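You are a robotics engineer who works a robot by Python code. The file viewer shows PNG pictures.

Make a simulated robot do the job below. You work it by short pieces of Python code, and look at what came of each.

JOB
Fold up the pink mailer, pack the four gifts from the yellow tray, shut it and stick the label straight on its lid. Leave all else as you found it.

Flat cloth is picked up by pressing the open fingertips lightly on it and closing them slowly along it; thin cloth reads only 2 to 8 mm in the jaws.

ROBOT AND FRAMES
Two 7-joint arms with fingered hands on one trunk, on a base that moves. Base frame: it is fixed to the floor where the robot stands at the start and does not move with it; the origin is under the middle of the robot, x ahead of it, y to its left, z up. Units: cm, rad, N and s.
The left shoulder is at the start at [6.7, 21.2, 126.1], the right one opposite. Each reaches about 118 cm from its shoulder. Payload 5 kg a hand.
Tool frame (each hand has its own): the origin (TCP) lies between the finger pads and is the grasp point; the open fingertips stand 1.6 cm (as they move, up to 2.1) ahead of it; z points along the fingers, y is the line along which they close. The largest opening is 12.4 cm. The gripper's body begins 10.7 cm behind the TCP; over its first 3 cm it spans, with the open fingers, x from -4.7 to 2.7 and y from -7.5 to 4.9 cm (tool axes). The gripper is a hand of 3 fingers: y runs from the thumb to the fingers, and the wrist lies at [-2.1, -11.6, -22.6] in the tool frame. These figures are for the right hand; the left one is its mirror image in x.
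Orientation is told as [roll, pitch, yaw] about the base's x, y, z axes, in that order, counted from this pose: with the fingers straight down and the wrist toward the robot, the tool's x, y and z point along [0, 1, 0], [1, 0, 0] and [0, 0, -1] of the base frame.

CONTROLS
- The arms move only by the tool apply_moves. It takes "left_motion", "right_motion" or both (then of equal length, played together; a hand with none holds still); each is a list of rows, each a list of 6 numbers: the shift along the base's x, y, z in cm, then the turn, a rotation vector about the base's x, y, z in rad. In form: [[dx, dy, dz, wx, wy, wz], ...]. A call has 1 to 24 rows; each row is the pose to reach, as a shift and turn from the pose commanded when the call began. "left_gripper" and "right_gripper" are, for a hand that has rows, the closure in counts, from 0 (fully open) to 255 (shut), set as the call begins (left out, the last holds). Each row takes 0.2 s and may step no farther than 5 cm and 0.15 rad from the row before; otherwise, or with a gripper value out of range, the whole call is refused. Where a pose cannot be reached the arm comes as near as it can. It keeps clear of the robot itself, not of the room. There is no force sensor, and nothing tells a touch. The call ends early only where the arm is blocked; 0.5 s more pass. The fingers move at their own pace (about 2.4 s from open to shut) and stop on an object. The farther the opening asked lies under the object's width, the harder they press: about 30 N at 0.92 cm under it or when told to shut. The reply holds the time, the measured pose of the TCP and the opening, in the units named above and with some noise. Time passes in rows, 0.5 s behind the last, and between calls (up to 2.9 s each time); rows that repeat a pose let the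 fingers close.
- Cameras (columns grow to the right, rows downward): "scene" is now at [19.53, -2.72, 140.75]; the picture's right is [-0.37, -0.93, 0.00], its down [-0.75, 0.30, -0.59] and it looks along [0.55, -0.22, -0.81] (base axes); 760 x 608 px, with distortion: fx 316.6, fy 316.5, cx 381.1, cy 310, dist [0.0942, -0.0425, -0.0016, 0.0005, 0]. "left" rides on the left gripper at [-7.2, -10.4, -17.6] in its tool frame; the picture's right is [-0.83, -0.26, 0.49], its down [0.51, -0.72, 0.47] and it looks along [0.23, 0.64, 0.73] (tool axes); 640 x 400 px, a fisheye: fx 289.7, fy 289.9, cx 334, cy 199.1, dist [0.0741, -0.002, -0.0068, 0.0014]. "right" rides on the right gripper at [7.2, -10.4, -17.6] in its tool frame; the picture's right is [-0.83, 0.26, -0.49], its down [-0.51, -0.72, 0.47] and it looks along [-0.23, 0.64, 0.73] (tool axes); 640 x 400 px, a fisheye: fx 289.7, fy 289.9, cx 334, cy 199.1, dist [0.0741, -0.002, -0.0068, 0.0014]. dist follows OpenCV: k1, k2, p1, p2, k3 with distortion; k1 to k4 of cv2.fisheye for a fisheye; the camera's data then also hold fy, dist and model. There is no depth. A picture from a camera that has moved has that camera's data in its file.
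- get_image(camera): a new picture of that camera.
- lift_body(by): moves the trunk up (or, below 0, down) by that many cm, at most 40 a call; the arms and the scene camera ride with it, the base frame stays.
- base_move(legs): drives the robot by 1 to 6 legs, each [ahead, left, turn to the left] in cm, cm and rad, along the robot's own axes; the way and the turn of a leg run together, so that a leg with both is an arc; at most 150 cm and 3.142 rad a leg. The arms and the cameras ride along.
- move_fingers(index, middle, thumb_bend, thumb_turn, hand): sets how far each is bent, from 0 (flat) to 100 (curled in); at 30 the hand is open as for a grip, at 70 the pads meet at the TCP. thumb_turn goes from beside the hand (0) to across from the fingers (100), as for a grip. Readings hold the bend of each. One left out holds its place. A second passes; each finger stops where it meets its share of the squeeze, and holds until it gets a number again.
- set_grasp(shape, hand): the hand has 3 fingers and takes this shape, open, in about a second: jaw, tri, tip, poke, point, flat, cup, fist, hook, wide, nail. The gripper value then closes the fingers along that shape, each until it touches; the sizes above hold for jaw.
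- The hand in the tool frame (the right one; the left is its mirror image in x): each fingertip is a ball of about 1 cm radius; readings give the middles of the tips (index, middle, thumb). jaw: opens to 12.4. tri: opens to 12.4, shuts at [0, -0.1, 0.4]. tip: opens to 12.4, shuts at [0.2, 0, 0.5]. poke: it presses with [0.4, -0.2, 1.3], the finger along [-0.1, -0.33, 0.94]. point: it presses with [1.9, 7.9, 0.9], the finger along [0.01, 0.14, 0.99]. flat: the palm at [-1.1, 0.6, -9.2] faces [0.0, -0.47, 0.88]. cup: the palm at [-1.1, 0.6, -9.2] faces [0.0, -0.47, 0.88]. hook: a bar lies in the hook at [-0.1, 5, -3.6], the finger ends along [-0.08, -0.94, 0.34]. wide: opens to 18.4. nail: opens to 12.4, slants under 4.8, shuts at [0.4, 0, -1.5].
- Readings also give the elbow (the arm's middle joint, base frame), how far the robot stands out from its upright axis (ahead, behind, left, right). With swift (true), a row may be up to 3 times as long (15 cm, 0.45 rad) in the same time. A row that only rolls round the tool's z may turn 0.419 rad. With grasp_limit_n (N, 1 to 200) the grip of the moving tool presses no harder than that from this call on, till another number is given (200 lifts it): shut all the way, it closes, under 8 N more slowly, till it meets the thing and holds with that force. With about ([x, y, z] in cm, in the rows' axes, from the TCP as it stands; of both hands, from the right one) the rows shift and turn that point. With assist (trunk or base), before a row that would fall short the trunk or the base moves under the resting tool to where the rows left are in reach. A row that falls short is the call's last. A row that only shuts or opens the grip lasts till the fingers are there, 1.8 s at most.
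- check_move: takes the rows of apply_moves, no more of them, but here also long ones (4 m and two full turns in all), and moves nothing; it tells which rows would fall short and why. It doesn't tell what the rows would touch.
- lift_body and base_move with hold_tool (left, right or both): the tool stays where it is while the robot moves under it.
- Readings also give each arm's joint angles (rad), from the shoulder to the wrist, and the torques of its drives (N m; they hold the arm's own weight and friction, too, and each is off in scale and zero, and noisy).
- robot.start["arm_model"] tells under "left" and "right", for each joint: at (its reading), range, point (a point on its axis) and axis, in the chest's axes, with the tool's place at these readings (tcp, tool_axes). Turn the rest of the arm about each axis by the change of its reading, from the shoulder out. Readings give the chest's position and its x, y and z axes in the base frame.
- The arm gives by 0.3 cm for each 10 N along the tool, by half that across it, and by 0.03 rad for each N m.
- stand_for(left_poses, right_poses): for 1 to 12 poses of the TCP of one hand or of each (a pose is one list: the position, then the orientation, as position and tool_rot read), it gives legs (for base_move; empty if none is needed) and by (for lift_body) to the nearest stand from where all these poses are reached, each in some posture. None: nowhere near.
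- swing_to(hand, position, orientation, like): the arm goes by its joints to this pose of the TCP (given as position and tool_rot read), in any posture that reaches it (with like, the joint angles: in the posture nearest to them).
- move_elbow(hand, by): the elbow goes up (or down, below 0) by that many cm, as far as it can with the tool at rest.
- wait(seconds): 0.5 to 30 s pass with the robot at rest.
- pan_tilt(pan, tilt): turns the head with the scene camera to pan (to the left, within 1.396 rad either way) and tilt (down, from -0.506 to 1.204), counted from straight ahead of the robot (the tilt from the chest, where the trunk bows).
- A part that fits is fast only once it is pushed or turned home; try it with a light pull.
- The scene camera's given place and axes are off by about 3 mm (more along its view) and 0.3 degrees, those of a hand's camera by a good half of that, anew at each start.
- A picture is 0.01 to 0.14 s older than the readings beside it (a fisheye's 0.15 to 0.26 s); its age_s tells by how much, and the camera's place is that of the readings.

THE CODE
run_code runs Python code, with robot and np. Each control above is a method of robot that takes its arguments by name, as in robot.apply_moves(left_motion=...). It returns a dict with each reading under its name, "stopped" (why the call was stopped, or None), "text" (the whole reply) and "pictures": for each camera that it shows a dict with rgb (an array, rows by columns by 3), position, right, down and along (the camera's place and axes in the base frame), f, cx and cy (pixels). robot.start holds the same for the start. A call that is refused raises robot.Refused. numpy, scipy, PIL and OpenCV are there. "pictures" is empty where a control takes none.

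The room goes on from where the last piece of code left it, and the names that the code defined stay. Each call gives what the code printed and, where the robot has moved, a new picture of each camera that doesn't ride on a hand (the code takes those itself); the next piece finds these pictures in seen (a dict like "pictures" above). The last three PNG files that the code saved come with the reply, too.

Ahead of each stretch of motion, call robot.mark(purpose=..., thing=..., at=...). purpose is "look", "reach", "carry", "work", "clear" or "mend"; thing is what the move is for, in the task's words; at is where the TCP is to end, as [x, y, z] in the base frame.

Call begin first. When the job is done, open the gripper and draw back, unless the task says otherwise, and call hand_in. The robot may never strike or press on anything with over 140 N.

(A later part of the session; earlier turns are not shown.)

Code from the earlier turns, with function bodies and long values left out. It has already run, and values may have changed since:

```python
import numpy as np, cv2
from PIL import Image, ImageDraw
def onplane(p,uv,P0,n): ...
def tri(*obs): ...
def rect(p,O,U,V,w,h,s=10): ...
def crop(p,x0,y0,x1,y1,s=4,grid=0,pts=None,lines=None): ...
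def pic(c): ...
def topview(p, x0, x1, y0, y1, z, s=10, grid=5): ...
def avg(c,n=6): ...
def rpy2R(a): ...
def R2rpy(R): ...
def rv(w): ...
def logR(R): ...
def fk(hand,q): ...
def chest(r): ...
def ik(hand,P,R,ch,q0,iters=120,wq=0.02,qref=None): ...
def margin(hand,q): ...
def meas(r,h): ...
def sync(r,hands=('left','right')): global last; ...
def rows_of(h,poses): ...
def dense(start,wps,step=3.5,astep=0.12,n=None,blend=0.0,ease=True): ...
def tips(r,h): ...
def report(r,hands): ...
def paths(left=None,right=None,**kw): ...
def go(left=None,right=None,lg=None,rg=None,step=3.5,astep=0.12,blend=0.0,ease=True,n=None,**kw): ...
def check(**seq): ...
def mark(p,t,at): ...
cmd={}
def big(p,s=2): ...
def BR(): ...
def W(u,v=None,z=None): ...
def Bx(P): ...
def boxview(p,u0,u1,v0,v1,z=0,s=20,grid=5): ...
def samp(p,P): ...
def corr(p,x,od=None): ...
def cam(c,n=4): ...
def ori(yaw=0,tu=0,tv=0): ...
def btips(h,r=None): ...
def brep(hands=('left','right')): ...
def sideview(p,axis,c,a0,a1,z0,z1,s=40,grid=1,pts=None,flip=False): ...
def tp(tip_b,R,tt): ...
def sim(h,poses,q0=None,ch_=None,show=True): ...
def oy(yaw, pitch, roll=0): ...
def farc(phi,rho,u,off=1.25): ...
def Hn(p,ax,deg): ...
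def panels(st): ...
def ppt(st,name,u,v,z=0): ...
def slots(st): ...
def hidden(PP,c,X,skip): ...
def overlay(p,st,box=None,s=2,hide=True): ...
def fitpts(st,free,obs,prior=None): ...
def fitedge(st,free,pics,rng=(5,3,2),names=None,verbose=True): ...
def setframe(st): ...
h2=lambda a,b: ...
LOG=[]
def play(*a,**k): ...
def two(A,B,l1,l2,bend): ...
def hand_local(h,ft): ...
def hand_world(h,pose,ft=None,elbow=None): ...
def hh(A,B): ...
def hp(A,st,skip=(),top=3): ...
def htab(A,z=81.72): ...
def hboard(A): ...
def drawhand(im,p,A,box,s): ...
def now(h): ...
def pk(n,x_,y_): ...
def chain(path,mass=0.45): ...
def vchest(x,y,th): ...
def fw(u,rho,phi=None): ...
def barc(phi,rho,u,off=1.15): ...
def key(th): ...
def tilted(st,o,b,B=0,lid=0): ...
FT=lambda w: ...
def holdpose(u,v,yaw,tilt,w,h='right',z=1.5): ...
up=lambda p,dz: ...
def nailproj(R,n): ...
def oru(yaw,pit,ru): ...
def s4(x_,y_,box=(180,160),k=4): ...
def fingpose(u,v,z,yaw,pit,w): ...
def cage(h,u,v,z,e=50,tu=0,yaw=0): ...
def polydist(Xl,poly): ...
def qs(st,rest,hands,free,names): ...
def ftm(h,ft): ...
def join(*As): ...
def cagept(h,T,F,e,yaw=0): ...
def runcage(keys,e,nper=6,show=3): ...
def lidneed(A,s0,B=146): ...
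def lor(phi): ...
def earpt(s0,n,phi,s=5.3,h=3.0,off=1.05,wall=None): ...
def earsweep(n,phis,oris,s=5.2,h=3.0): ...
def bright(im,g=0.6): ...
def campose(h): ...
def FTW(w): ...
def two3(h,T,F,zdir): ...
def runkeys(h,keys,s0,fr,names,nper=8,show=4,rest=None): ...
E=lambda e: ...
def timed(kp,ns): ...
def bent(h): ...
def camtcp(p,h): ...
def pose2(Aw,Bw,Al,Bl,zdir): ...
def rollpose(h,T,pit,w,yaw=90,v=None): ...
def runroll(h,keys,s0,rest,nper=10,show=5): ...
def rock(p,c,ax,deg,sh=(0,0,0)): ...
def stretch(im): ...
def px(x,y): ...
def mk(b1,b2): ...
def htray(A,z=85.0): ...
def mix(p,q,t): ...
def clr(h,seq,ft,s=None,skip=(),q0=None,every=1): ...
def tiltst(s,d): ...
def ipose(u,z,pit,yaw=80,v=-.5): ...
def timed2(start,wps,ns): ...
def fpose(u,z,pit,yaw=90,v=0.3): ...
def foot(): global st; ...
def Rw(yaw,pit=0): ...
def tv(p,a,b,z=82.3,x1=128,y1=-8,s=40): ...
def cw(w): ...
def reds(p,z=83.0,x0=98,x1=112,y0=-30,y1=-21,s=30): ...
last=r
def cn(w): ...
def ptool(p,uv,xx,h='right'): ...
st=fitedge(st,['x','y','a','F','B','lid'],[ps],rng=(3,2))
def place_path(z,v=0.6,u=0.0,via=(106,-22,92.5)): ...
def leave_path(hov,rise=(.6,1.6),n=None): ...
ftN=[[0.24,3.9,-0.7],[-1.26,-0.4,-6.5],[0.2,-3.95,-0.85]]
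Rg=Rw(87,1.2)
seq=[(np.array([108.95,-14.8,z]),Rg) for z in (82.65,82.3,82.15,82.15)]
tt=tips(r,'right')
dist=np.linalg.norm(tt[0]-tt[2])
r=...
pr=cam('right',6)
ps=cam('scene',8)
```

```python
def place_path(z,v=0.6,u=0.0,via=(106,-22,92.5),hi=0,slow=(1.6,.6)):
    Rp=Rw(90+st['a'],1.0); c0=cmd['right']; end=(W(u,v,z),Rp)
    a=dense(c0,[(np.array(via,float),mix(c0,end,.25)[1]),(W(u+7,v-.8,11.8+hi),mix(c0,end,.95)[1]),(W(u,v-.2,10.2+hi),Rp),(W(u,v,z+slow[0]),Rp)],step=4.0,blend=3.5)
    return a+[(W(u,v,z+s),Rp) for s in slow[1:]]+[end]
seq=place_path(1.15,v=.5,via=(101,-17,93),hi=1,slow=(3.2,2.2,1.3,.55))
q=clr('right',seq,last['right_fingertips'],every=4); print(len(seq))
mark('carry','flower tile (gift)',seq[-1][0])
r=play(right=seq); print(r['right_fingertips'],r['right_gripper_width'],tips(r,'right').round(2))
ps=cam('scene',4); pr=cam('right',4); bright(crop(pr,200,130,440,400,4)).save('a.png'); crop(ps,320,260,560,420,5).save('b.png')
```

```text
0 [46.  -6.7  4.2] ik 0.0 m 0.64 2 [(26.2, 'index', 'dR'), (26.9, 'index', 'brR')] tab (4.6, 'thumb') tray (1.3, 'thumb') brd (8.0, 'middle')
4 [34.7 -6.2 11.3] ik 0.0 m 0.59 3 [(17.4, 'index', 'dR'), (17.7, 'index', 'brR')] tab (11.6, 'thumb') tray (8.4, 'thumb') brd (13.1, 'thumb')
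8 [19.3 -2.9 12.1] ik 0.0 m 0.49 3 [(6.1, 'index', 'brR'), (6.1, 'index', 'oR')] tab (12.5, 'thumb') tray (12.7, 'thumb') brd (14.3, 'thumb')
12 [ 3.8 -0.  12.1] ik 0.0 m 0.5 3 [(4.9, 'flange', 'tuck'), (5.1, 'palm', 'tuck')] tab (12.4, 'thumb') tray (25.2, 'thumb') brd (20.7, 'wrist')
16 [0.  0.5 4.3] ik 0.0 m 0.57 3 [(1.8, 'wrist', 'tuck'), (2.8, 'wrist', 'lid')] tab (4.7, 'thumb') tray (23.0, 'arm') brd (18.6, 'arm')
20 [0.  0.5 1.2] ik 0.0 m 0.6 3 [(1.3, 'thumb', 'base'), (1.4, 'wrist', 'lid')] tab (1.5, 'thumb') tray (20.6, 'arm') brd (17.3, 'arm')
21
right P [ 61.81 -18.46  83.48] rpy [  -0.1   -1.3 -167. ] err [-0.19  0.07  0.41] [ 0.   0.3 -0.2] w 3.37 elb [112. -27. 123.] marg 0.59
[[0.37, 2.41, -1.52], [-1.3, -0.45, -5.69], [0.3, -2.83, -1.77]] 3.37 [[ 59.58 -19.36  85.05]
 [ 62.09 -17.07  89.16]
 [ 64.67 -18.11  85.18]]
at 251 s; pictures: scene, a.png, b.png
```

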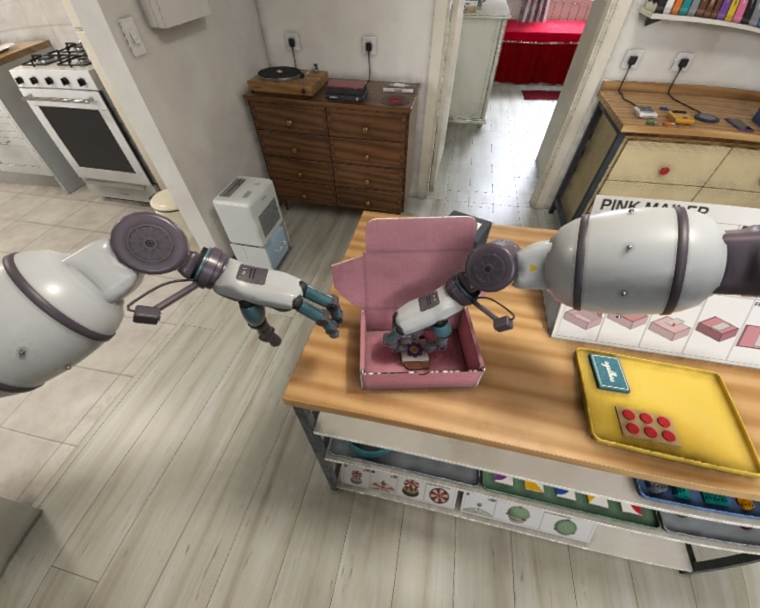

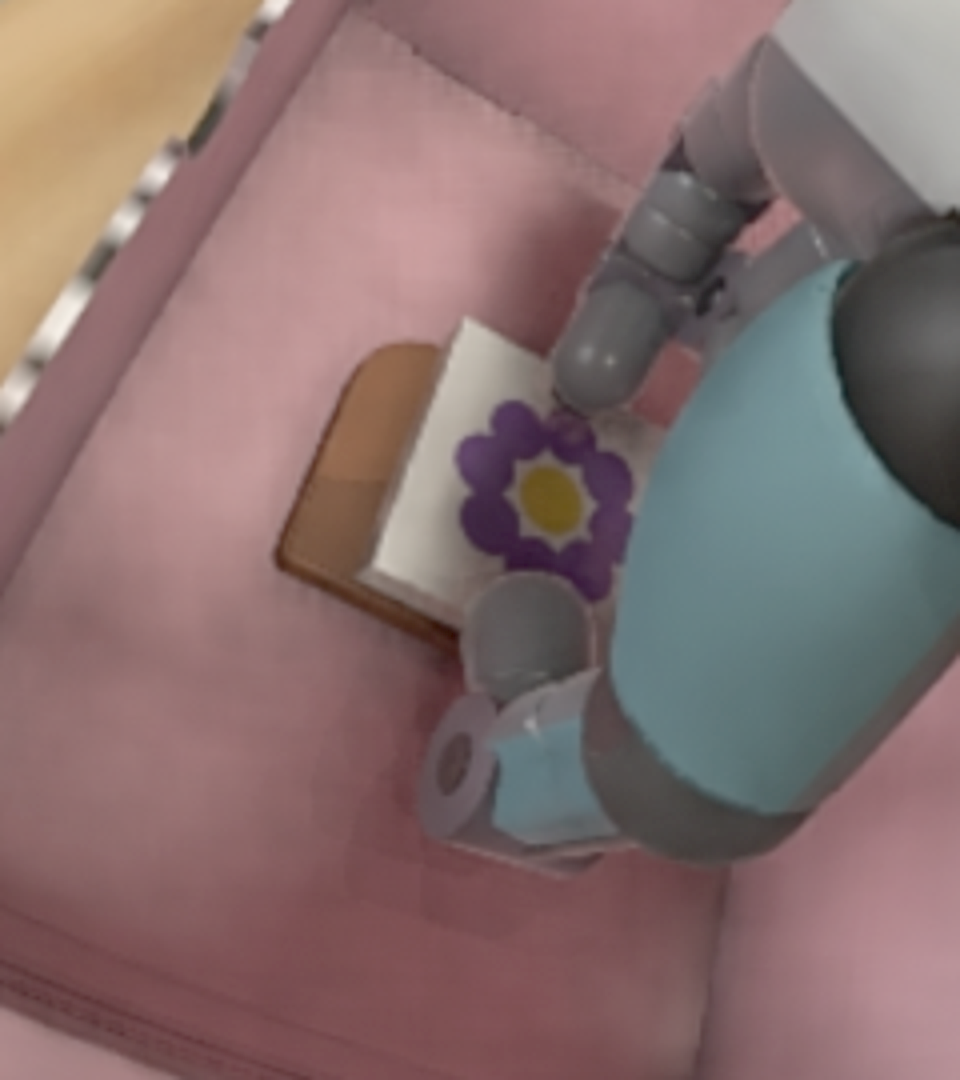

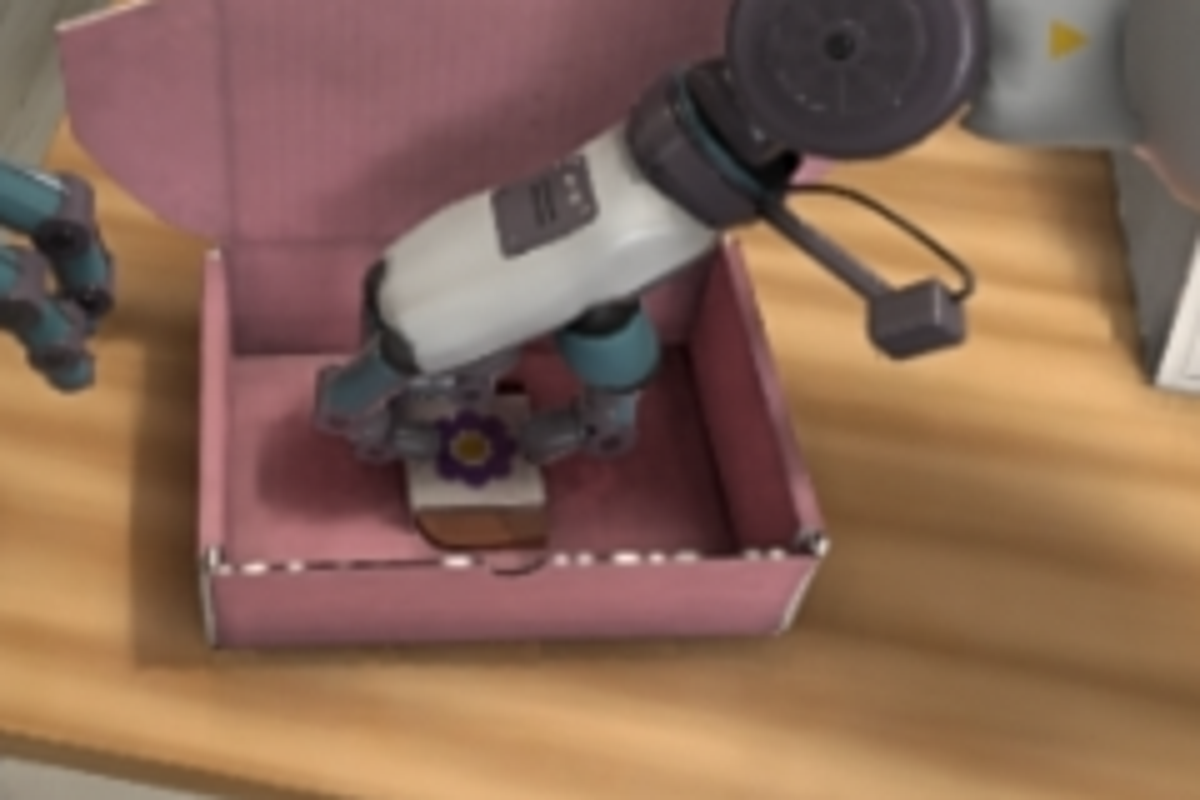

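```python
Rg=Rw(91,1.2); hov=(np.array([101.1,-15.2,85.3]),Rg)
seq=leave_path(hov,rise=(.9,2.0))
q=clr('right',seq,ftN,every=4)
mark('reach','needle book (gift)',hov[0]-[0,0,2.7])
r=play(right=seq,rg=cn(5.8),grasp_limit_n=200); print(r['right_fingertips'],r['right_gripper_width'],tips(r,'right').round(2))
ps=cam('scene',4); pr=cam('right',8); crop(ps,320,260,760,480,3).save('a.png'); topview(pr,93,111,-31,-9,83.3,45,1).save('b.png')
```

```text
0 [0.  0.5 2.1] ik 0.0 m 0.59 3 [(1.5, 'wrist', 'tuck'), (1.7, 'thumb', 'base')] tab (1.9, 'thumb') tray (21.3, 'arm') brd (17.7, 'arm')
4 [ 2.2  0.1 10.3] ik 0.0 m 0.51 3 [(4.1, 'flange', 'tuck'), (4.4, 'thumb', 'brR')] tab (10.1, 'thumb') tray (25.7, 'thumb') brd (20.9, 'arm')
8 [19.3 -2.4 10.7] ik 0.0 m 0.51 3 [(4.3, 'index', 'brR'), (4.3, 'index', 'oR')] tab (10.5, 'thumb') tray (11.4, 'thumb') brd (13.1, 'thumb')
12 [35.3 -4.8  6.2] ik 0.0 m 0.66 3 [(16.7, 'index', 'brR'), (16.7, 'index', 'oR')] tab (6.1, 'thumb') tray (2.8, 'thumb') brd (9.1, 'thumb')
14 [38.8 -5.2  3.4] ik 0.0 m 0.65 2 [(19.8, 'index', 'brR'), (19.8, 'index', 'oR')] tab (3.2, 'thumb') tray (-0.0, 'thumb') brd (7.4, 'thumb')
right P [100.79 -15.08  85.34] rpy [   0.1   -1.3 -179. ] err [-0.31  0.12  0.04] [-0.1  0.1 -0. ] w 5.77 elb [130. -50. 124.] marg 0.74
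[[0.04, 3.93, -0.62], [-1.24, -0.37, -5.77], [0.09, -3.98, -0.75]] 5.77 [[ 96.88 -15.18  86.05]
 [101.27 -13.83  91.1 ]
 [104.79 -15.1   86.  ]]
at 254 s; pictures: scene, a.png, b.png
```

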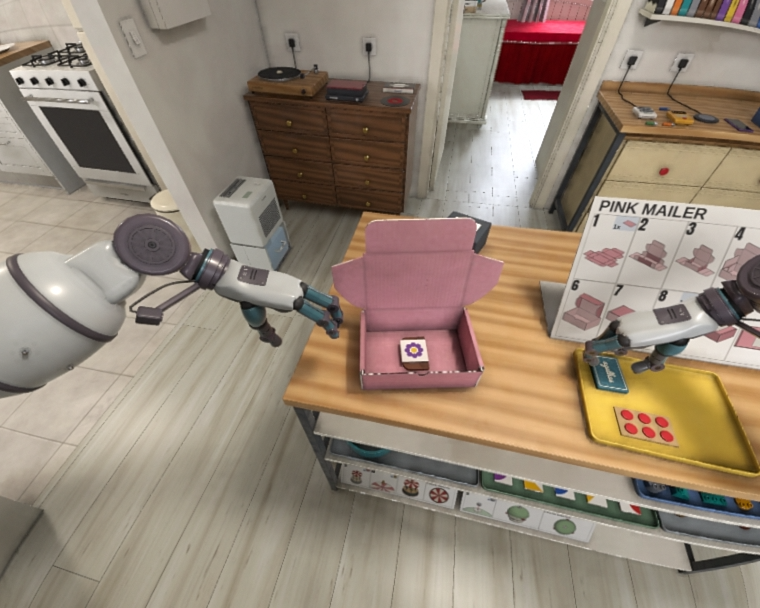

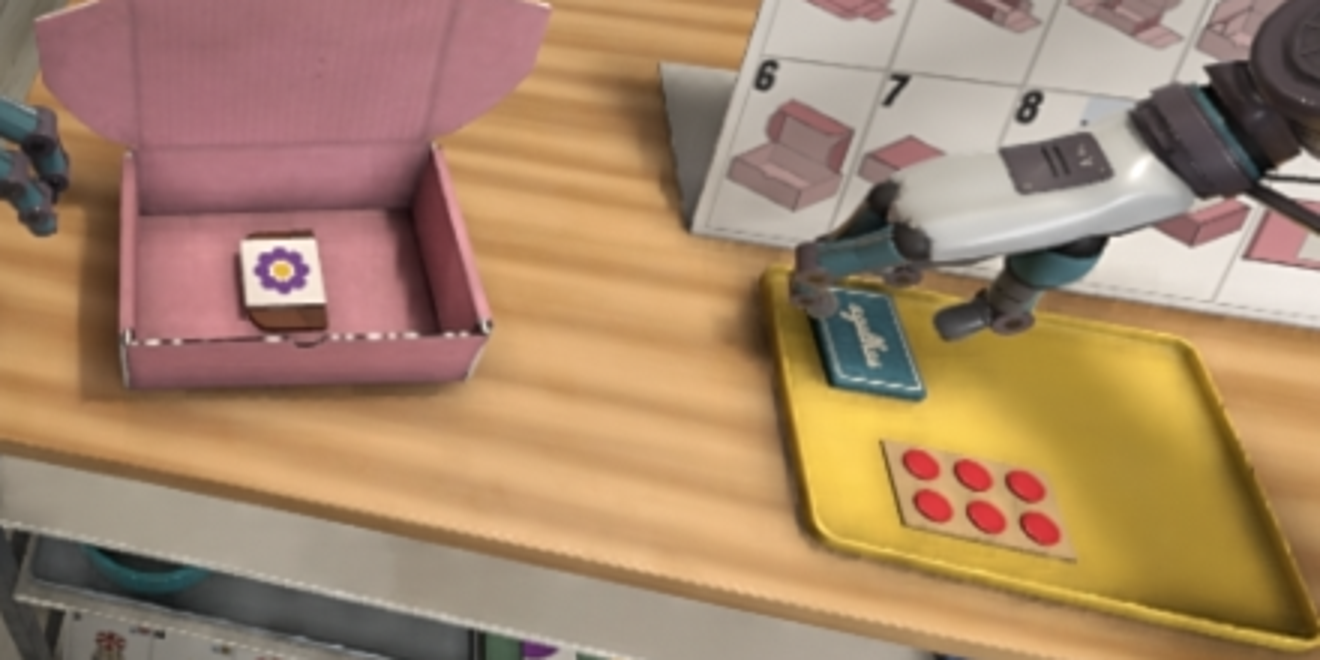

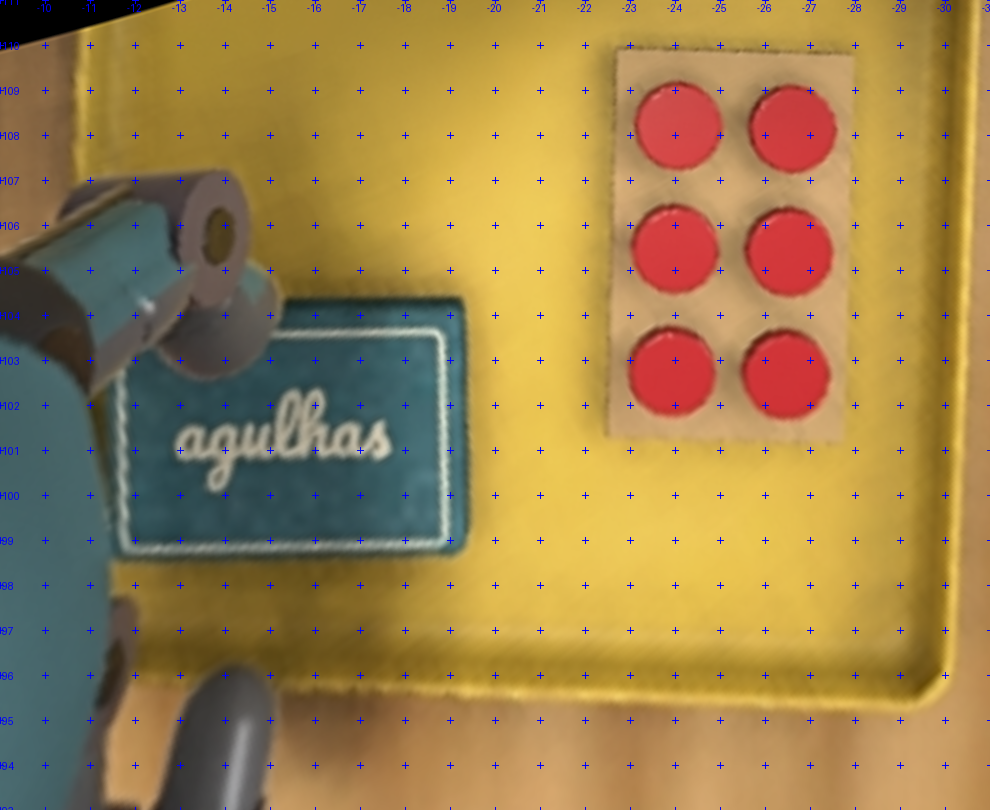

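```python
import inspect
import os
print(os.getcwd(), os.listdir('.'))
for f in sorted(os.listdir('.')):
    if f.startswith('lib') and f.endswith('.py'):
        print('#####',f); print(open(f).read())
ps=cam('scene'); pr=cam('right')
Image.fromarray(ps['rgb']).save('s.png'); Image.fromarray(pr['rgb']).save('r.png')
topview(pr,92,114,-34,-6,83.3,25,2).save('t.png')
```

```text
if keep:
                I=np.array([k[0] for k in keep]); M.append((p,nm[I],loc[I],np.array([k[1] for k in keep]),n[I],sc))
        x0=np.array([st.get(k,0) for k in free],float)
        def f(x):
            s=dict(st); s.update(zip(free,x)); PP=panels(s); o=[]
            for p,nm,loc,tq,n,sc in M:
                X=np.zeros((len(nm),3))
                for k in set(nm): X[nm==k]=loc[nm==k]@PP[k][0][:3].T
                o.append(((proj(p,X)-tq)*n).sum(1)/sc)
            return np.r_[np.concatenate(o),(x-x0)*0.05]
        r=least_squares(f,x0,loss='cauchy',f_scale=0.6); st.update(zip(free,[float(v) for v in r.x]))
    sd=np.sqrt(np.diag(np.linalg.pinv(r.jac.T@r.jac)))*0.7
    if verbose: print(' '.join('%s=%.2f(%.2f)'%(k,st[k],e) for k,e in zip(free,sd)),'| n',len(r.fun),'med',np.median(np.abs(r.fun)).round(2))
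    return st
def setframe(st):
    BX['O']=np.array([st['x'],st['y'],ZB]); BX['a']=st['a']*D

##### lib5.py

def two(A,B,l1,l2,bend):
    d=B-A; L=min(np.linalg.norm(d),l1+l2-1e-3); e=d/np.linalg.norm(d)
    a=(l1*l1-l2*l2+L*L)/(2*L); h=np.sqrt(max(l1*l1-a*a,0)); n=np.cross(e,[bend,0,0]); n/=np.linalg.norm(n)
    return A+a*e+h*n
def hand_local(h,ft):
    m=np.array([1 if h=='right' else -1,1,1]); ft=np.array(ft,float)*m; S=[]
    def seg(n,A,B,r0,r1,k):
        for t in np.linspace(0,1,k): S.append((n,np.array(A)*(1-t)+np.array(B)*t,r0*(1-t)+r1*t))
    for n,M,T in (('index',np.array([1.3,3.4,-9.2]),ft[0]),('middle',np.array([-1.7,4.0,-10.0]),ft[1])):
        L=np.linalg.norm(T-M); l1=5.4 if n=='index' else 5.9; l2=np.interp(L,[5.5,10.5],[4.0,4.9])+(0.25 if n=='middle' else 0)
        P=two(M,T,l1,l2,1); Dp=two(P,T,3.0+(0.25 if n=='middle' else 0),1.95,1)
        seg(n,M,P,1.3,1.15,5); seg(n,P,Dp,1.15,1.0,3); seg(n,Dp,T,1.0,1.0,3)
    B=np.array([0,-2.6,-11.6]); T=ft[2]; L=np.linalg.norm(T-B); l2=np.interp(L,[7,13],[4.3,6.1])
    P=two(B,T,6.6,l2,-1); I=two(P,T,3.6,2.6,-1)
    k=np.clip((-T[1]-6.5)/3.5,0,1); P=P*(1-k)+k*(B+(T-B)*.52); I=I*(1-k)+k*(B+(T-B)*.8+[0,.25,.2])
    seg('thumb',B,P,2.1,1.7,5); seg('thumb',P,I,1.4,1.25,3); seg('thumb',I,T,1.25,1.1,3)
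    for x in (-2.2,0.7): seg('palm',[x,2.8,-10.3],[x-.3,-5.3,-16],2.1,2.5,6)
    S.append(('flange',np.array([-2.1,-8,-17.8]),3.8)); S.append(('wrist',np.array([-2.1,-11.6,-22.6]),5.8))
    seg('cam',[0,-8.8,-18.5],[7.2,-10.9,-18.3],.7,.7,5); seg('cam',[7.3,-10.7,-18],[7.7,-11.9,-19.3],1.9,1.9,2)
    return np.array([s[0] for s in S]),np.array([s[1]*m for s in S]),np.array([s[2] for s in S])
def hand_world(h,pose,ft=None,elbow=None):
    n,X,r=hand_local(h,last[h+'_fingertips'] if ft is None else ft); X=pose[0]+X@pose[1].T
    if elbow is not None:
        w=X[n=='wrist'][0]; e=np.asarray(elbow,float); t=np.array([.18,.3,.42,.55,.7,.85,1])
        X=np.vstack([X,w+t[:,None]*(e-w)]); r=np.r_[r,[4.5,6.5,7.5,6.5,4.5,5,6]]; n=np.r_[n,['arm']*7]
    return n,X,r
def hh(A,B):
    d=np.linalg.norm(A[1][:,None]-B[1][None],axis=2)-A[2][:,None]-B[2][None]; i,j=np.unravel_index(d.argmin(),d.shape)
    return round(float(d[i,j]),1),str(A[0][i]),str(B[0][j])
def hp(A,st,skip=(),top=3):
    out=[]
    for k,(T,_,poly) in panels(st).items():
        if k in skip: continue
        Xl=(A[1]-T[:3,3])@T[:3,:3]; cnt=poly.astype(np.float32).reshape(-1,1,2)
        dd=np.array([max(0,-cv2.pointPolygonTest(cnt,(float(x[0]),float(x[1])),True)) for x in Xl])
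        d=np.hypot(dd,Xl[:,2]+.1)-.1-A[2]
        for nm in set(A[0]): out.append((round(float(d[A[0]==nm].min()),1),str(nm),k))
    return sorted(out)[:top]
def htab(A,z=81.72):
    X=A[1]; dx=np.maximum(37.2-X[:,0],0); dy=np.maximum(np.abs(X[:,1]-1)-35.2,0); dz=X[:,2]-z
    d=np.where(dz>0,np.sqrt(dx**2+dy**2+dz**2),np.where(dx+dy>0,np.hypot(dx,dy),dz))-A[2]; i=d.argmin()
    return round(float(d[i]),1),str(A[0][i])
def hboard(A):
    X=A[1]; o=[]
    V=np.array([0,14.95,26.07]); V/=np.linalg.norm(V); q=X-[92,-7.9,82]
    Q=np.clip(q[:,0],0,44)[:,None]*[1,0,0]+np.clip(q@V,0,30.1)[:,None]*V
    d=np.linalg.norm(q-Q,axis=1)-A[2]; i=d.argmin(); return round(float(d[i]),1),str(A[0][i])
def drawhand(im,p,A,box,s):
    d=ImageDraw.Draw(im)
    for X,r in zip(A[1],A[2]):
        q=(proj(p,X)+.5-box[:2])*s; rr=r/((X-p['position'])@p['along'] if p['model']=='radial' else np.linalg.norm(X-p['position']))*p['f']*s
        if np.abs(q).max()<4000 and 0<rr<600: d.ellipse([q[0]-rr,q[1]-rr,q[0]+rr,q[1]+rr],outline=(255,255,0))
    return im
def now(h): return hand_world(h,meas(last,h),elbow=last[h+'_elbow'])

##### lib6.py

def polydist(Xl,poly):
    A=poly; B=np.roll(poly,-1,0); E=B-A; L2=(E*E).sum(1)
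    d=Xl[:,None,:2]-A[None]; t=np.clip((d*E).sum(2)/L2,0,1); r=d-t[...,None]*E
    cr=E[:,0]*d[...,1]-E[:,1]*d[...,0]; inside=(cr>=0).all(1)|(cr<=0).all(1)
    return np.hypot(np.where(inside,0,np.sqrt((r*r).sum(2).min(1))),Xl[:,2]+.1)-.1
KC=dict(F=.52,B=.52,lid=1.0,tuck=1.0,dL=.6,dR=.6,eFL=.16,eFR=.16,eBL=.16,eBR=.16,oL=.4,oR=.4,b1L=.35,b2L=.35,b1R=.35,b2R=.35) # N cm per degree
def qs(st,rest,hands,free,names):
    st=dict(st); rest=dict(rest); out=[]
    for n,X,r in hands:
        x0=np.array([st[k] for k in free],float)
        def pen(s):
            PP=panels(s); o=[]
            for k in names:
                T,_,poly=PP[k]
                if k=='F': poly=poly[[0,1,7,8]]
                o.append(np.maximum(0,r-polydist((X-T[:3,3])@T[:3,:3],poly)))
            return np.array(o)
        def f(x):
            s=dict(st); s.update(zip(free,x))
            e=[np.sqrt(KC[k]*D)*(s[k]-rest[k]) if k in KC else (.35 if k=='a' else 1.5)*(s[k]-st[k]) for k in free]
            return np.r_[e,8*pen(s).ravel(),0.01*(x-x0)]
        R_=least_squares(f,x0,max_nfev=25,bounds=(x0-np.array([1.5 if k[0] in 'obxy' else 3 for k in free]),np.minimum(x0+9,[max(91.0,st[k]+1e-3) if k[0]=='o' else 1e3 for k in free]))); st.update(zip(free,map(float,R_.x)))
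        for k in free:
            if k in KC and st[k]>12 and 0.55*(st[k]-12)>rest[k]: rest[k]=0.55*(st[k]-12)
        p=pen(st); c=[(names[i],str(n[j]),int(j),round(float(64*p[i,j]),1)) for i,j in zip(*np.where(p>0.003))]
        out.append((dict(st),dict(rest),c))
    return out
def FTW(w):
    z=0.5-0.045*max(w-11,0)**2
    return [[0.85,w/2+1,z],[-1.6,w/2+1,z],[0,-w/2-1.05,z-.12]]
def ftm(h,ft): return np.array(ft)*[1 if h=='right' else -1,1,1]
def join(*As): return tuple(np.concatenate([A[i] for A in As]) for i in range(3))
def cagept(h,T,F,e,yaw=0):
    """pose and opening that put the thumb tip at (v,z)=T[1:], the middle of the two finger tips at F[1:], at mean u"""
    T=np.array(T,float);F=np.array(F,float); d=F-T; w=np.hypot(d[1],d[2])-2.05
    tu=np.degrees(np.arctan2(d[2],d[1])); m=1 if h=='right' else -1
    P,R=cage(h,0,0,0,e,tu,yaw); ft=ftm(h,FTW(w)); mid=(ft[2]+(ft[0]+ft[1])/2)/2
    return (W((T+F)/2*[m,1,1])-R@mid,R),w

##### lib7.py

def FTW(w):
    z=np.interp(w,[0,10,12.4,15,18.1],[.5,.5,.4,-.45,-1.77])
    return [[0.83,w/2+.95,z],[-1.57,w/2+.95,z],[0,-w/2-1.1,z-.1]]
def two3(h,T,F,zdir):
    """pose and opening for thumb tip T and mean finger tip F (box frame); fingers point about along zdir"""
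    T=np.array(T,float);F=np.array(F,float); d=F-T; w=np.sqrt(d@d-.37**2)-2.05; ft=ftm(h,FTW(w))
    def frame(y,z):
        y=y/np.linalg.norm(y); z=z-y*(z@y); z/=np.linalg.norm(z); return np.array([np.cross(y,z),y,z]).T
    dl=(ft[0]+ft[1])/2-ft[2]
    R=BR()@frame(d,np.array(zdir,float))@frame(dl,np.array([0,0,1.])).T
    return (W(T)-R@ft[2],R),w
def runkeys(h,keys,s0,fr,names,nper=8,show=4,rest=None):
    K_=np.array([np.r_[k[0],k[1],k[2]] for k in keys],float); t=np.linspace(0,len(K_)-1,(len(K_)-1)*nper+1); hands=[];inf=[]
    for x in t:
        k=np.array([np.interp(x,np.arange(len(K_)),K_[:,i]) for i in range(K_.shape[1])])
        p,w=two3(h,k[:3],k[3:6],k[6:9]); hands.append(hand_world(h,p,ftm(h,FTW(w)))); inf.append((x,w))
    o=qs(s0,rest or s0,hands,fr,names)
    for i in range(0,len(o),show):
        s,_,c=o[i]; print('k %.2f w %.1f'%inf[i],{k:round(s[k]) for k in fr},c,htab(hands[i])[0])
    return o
at 254 s; pictures: s.png, r.png, t.png
```

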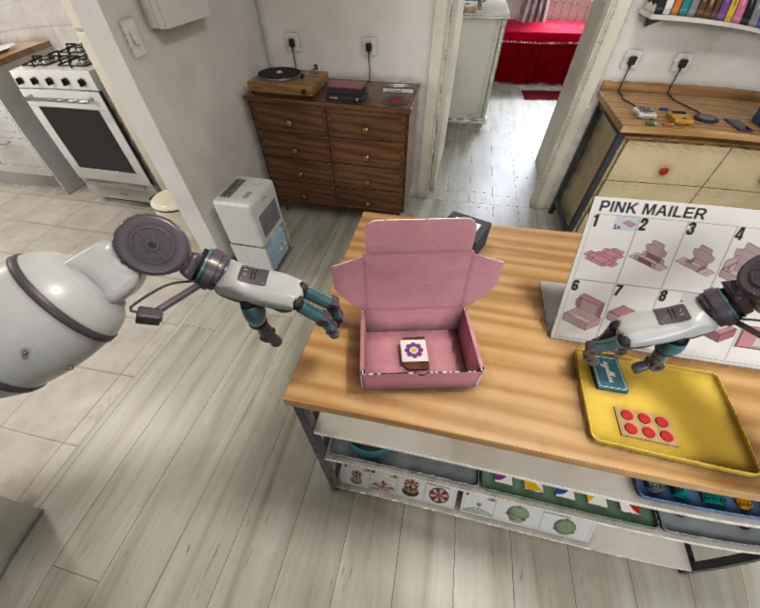

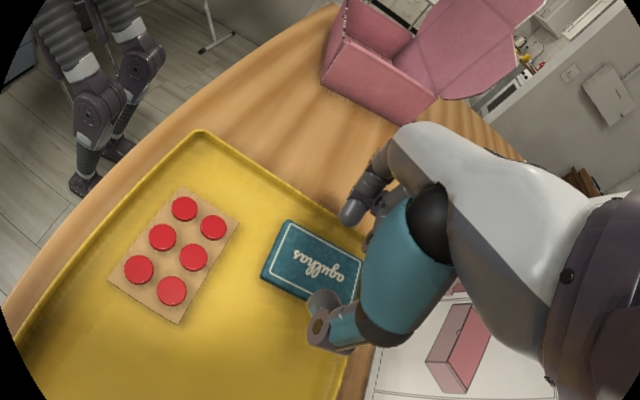

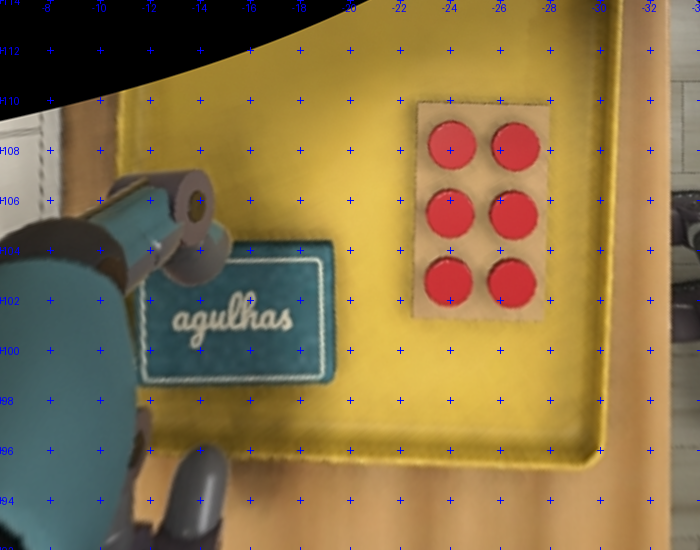

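```python
R0=Rw(91,1.2); X0,Y0=101.5,-15.35
mark('reach','needle book',[X0,Y0,82.2])
r=play(right=[(np.array([X0,Y0,84.1]),R0),(np.array([X0,Y0,83.0]),R0)])
print(meas(r,'right')[0], tips(r,'right'), r['right_opening'] if 'right_opening' in r else [k for k in r])
pr=cam('right'); topview(pr,92,114,-26,-6,83.3,30,2).save('t.png'); Image.fromarray(pr['rgb']).save('r.png')
```

```text
right P [101.17 -15.34  83.24] rpy [  -0.1   -1.4 -179.1] err [-0.33  0.01  0.24] [ 0.1  0.2 -0.1] w 5.82 elb [130. -49. 124.] marg 0.64
[101.17 -15.34  83.24] [[ 97.40170543 -15.46036984  84.13059931]
 [101.65920345 -14.10376452  89.00192692]
 [105.16778853 -15.36916976  83.89409173]] ['stopped', 'text', 'time', 'left_position', 'left_tool_rot', 'left_gripper_width', 'left_shape', 'left_bend', 'left_fingertips', 'left_joint angles', 'left_joint torques', 'left_elbow', 'right_position', 'right_tool_rot', 'right_gripper_width', 'right_shape', 'right_bend', 'right_fingertips', 'right_joint angles', 'right_joint torques', 'right_elbow', "right joints allow a turn about the tool's z of", 'trunk travel left (down, up)', 'robot x, y, heading', 'stands out', 'chest position', 'chest axes', 'head pan, tilt', 'pictures']
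at 255 s; pictures: scene, t.png, r.png
```

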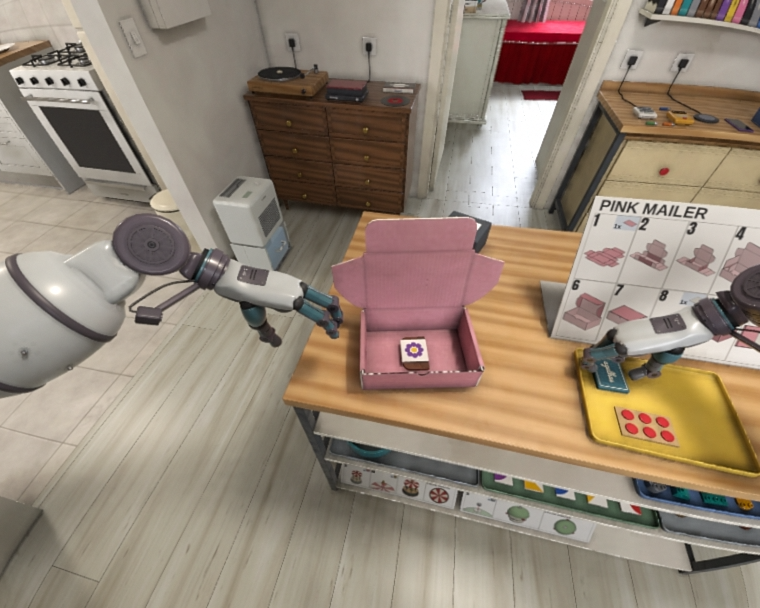

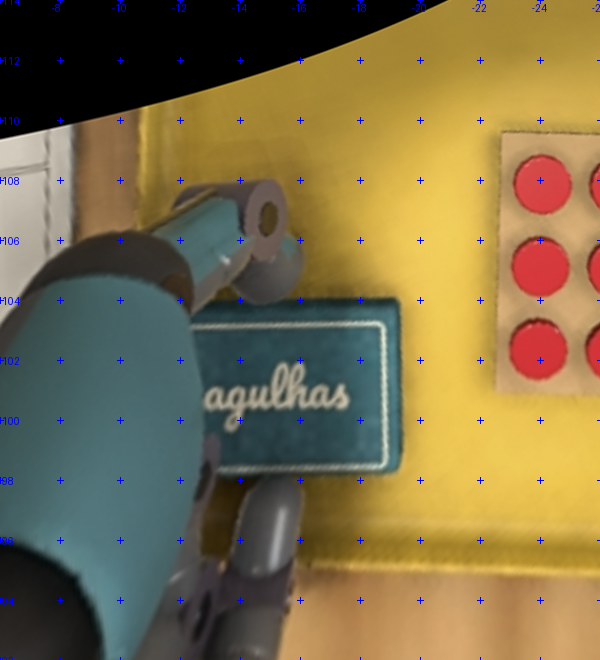

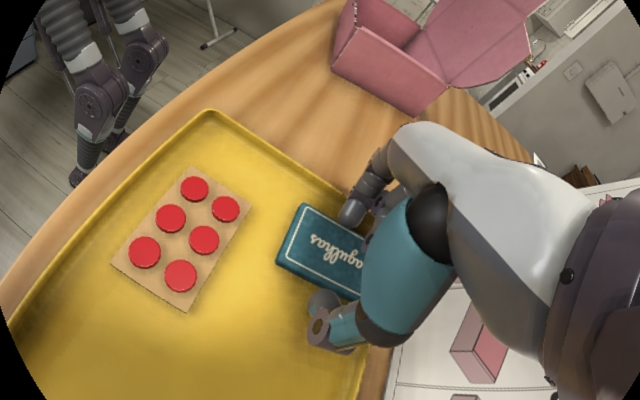

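```python
X0=101.3
r=play(right=[(np.array([X0,Y0,z]),R0) for z in (82.65,82.3,82.15,82.15)],rg=255,grasp_limit_n=6)
T=tips(r,'right'); print(T, np.linalg.norm(T[0]-T[2]))
pr=cam('right'); topview(pr,92,114,-26,-6,83.3,30,2).save('t.png'); Image.fromarray(pr['rgb']).save('r.png')
```

```text
right P [101.12 -15.25  82.71] rpy [  -0.1   -1.5 -179.1] err [-0.18  0.1   0.56] [ 0.1  0.3 -0.1] w 5.39 elb [130. -49. 124.] marg 0.64
[[ 97.48388833 -15.44748827  83.5747487 ]
 [101.73735667 -14.06661089  89.07680147]
 [104.58945379 -15.52731775  84.00003306]] 7.118728819108081
at 257 s; pictures: scene, t.png, r.png
```

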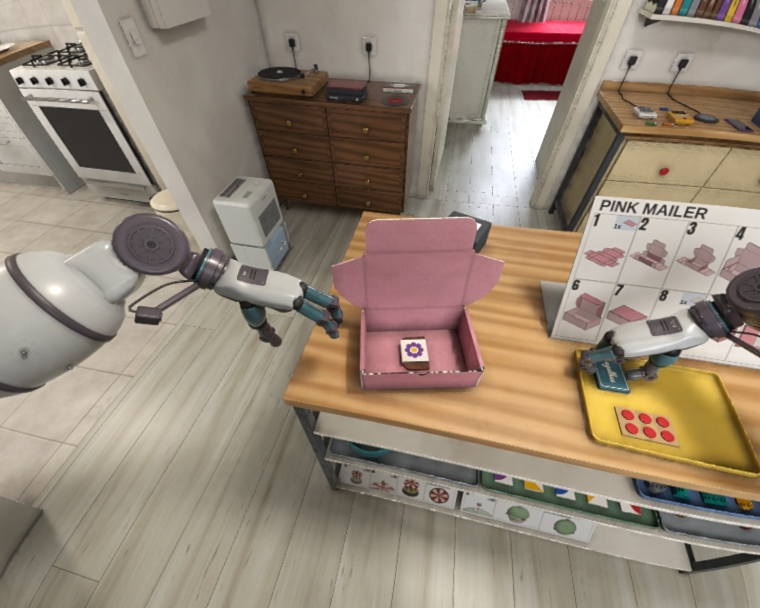

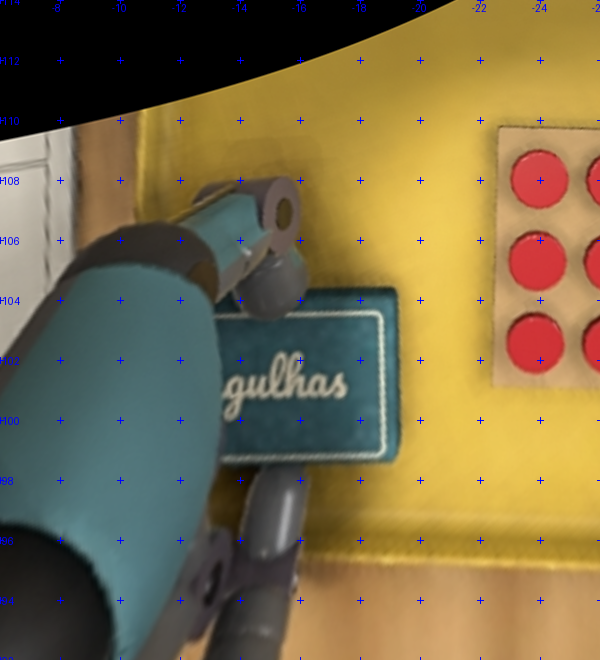

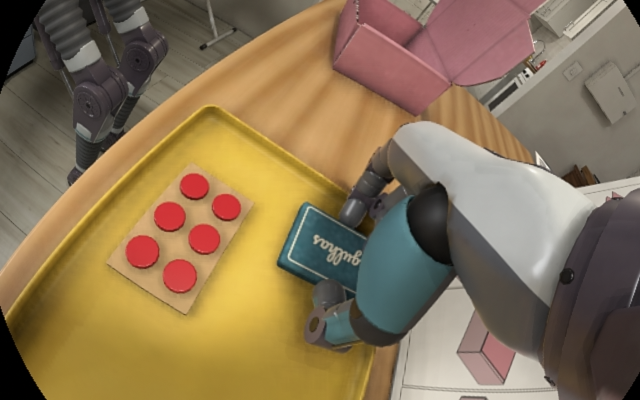

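```python
print(W(bent('right')) if True else '')
for l in LOG[-22:]:
    ft=np.array(l['right_fingertips']); print(round(l['time'],1), l['right_position'], l['right_gripper_width'], l['right_shape'], ft[0], ft[2], l['right_bend'])
```

```text
[[ 97.57659607 -15.63051359  83.12      ]
 [101.86625412 -14.21318022  88.52      ]
 [104.65965053 -15.61208568  83.62      ]]
211.2 [74.69, -16.2, 84.49] 1.27 fingers [0.87 3.12 0.76] [ 0.41  0.47 -0.31] [55.0, 55.0, 77.0, 100.0]
212.3 [75.78, -15.83, 84.67] 1.28 fingers [0.96 3.17 0.65] [ 0.35  0.59 -0.21] [55.0, 55.0, 77.0, 100.0]
213.7 [75.76, -15.85, 84.67] 1.18 fingers [0.84 3.37 0.7 ] [ 0.45  0.93 -0.37] [54.0, 54.0, 79.0, 100.0]
216.0 [74.05, -16.35, 94.19] 5.53 wide [0.85 3.72 0.53] [-0.06 -3.82  0.37] [52.0, 52.0, 52.0, 100.0]
219.6 [115.46, -21.99, 91.07] 8.2 wide [0.83 5.15 0.46] [-0.07 -5.28  0.34] [43.0, 44.0, 44.0, 99.0]
220.8 [115.19, -22.33, 84.01] 6.37 wide [0.85 4.15 0.44] [-0.01 -4.23  0.32] [49.0, 49.0, 49.0, 100.0]
222.2 [115.18, -22.3, 83.98] 4.99 wide [0.85 3.32 0.47] [ 0.02 -3.82  0.3 ] [55.0, 55.0, 54.0, 100.0]
223.5 [115.1, -22.33, 88.56] 2.55 wide [0.89 2.09 0.49] [-0.02 -2.52  0.4 ] [63.0, 62.0, 61.0, 100.0]
228.3 [115.78, -22.11, 86.01] 6.11 nail [ 0.12  3.94 -0.38] [ 0.02 -4.12 -0.52] [54.0, 93.0, 45.0, 100.0]
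229.9 [114.75, -22.2, 82.64] 5.45 nail [ 0.24  3.79 -0.91] [ 0.24 -3.8  -1.1 ] [57.0, 93.0, 43.0, 100.0]
231.1 [114.84, -22.39, 82.58] 5.12 nail [ 0.26  3.38 -1.23] [ 0.28 -3.44 -1.32] [62.0, 97.0, 43.0, 100.0]
232.5 [115.07, -22.42, 85.62] 5.12 nail [ 0.4   3.31 -1.19] [ 0.16 -3.5  -1.26] [63.0, 100.0, 43.0, 100.0]
237.0 [61.8, -18.39, 82.74] 5.12 nail [ 0.4   3.31 -1.19] [ 0.25 -3.49 -1.38] [63.0, 100.0, 43.0, 100.0]
237.6 [61.92, -18.52, 82.49] 4.98 nail [ 0.3   3.3  -1.28] [ 0.25 -3.49 -1.38] [64.0, 100.0, 44.0, 100.0]
241.8 [107.71, -15.06, 85.57] 5.69 nail [ 0.21  3.74 -0.75] [ 0.18 -3.84 -0.94] [57.0, 93.0, 43.0, 100.0]
243.2 [109.2, -14.59, 83.3] 5.72 nail [ 0.04  3.88 -0.76] [ 0.18 -3.84 -0.94] [56.0, 93.0, 43.0, 100.0]
244.6 [108.81, -14.86, 82.51] 4.97 nail [ 0.35  3.39 -1.49] [ 0.19 -3.45 -1.34] [64.0, 97.0, 43.0, 100.0]
246.1 [108.75, -14.85, 85.62] 4.98 nail [ 0.29  3.32 -1.46] [ 0.19 -3.45 -1.34] [64.0, 100.0, 44.0, 100.0]
250.8 [61.81, -18.46, 83.48] 3.37 nail [ 0.37  2.41 -1.52] [ 0.3  -2.83 -1.77] [71.0, 93.0, 50.0, 100.0]
254.3 [100.79, -15.08, 85.34] 5.77 nail [ 0.04  3.93 -0.62] [ 0.09 -3.98 -0.75] [56.0, 93.0, 44.0, 100.0]
255.2 [101.17, -15.34, 83.24] 5.82 nail [ 0.06  3.79 -0.8 ] [ 0.09 -3.98 -0.75] [57.0, 93.0, 44.0, 100.0]
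256.6 [101.12, -15.25, 82.71] 5.39 nail [ 0.14  3.66 -0.77] [ 0.33 -3.43 -1.38] [58.0, 96.0, 45.0, 100.0]
at 257 s; pictures: scene
```

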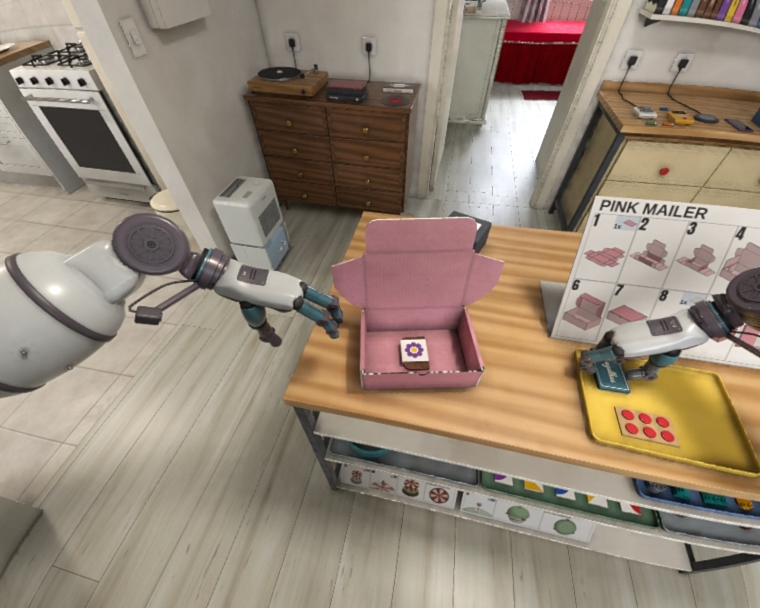

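```python
mark('carry','needle book',W(0,.5,1.8))
r=play(right=[(np.array([X0,Y0,z]),R0) for z in (82.6,83.2,84.0,84.8,85.6)])
T=tips(r,'right'); print(T, np.linalg.norm(T[0]-T[2]), r['right_fingertips'])
pr=cam('right'); topview(pr,92,114,-26,-6,86.3,30,2).save('t.png'); Image.fromarray(pr['rgb']).save('r.png')
ps=cam('scene'); crop(ps,560,320,700,430,6).save('s.png')
```

```text
right P [101.21 -15.42  85.74] rpy [  -0.1   -1.1 -179.1] err [-0.09 -0.07  0.14] [ 0.1 -0.1 -0.1] w 5.37 elb [131. -50. 124.] marg 0.68
[[ 97.56877517 -15.61833789  86.58275964]
 [101.79002419 -14.21469214  92.6718183 ]
 [104.67166709 -15.69881884  87.05046596]] 7.1187288191080835 [[0.14, 3.66, -0.77], [-1.21, -0.46, -6.94], [0.33, -3.43, -1.38]]
at 258 s; pictures: scene, t.png, r.png, s.png
```

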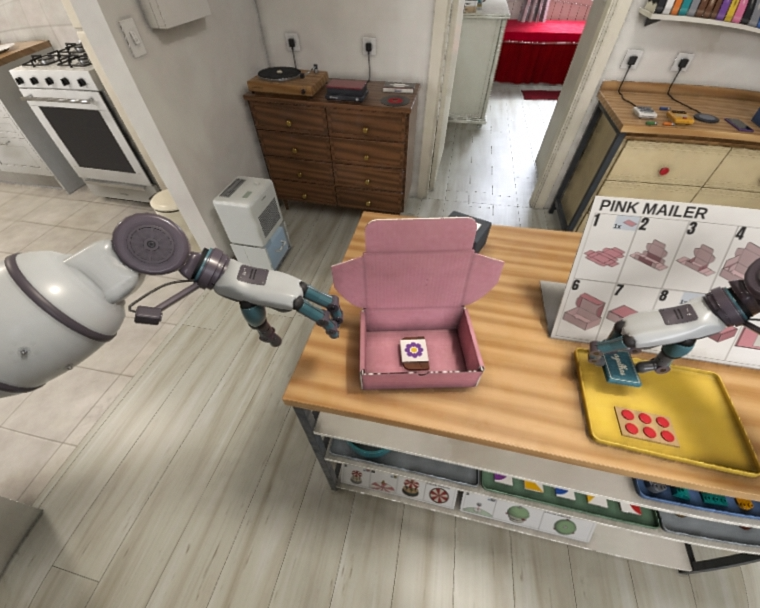

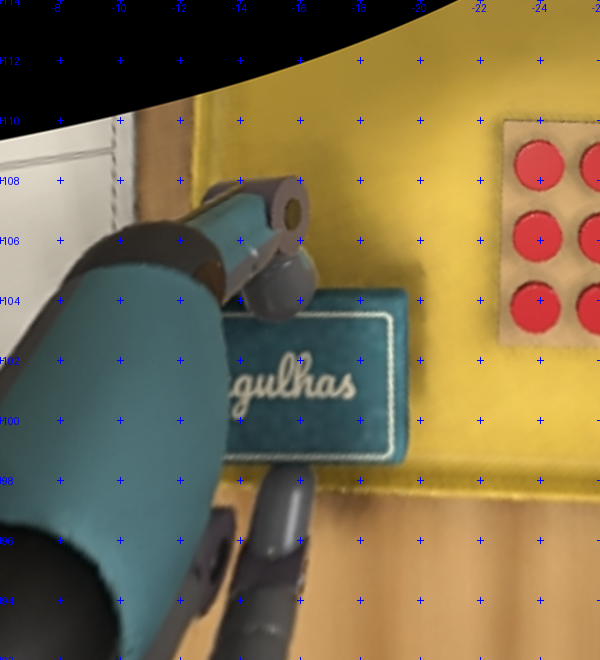

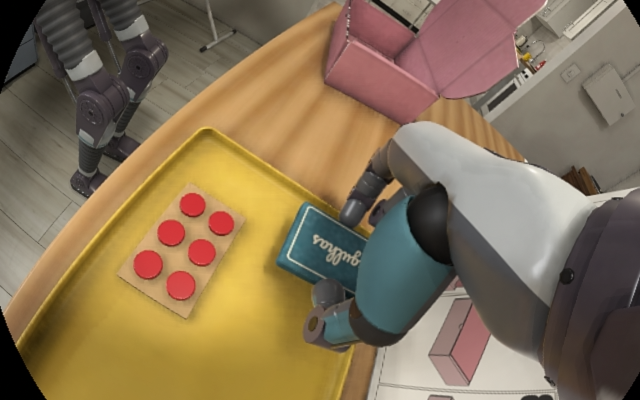

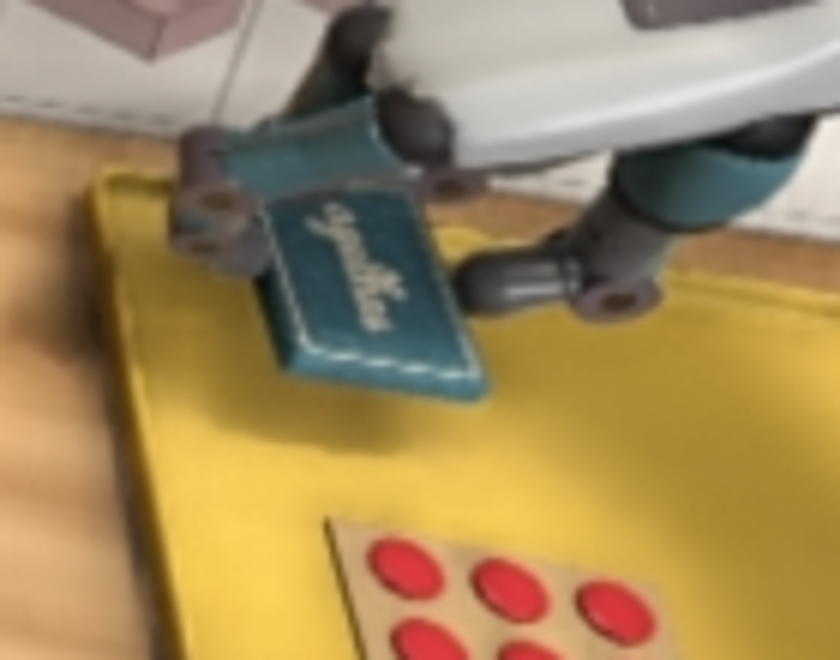

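```python
seq=place_path(1.95,v=.5,u=0,via=(99,-17,93))
print(len(seq)); 
ps=cam('scene'); boxview(ps,-14,14,-10,10,1.9,30,2).save('t.png')
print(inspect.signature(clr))
clr('right',seq,last['right_fingertips'],st,every=2)
print(check(right=seq))
```

```text
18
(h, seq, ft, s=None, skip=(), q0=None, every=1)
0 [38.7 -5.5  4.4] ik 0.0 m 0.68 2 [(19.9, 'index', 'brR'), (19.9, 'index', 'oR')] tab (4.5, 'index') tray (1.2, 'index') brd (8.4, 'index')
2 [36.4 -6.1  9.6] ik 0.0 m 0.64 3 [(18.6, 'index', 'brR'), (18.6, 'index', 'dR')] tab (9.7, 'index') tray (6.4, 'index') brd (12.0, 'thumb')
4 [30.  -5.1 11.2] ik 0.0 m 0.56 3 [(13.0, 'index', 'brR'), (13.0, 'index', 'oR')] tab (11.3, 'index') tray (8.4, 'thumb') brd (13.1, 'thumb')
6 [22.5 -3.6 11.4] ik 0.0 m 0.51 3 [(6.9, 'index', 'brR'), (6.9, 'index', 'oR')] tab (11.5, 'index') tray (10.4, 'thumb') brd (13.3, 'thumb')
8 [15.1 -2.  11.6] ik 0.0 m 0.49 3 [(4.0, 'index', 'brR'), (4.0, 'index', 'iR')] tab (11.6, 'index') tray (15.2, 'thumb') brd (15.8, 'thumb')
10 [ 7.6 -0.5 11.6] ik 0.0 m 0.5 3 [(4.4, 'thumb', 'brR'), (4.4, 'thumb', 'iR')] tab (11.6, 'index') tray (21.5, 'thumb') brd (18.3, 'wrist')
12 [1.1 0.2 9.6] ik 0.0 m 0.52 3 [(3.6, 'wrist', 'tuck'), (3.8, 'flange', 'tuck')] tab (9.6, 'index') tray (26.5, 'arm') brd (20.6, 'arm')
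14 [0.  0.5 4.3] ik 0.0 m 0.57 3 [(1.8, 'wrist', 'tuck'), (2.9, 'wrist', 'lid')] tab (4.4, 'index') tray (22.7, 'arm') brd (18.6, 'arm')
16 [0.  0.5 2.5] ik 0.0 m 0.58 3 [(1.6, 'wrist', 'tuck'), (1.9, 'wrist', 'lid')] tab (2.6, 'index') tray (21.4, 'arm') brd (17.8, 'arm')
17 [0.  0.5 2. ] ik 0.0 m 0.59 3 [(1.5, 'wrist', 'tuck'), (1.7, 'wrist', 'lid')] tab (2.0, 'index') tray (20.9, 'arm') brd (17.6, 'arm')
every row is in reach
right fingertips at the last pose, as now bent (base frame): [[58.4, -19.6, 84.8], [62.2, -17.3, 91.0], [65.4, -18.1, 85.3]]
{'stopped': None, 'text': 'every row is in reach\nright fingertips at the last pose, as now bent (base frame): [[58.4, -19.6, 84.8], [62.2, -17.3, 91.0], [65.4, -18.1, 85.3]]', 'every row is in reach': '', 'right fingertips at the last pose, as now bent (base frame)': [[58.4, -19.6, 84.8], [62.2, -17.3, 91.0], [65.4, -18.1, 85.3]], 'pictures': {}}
at 258 s; pictures: scene, t.png
```

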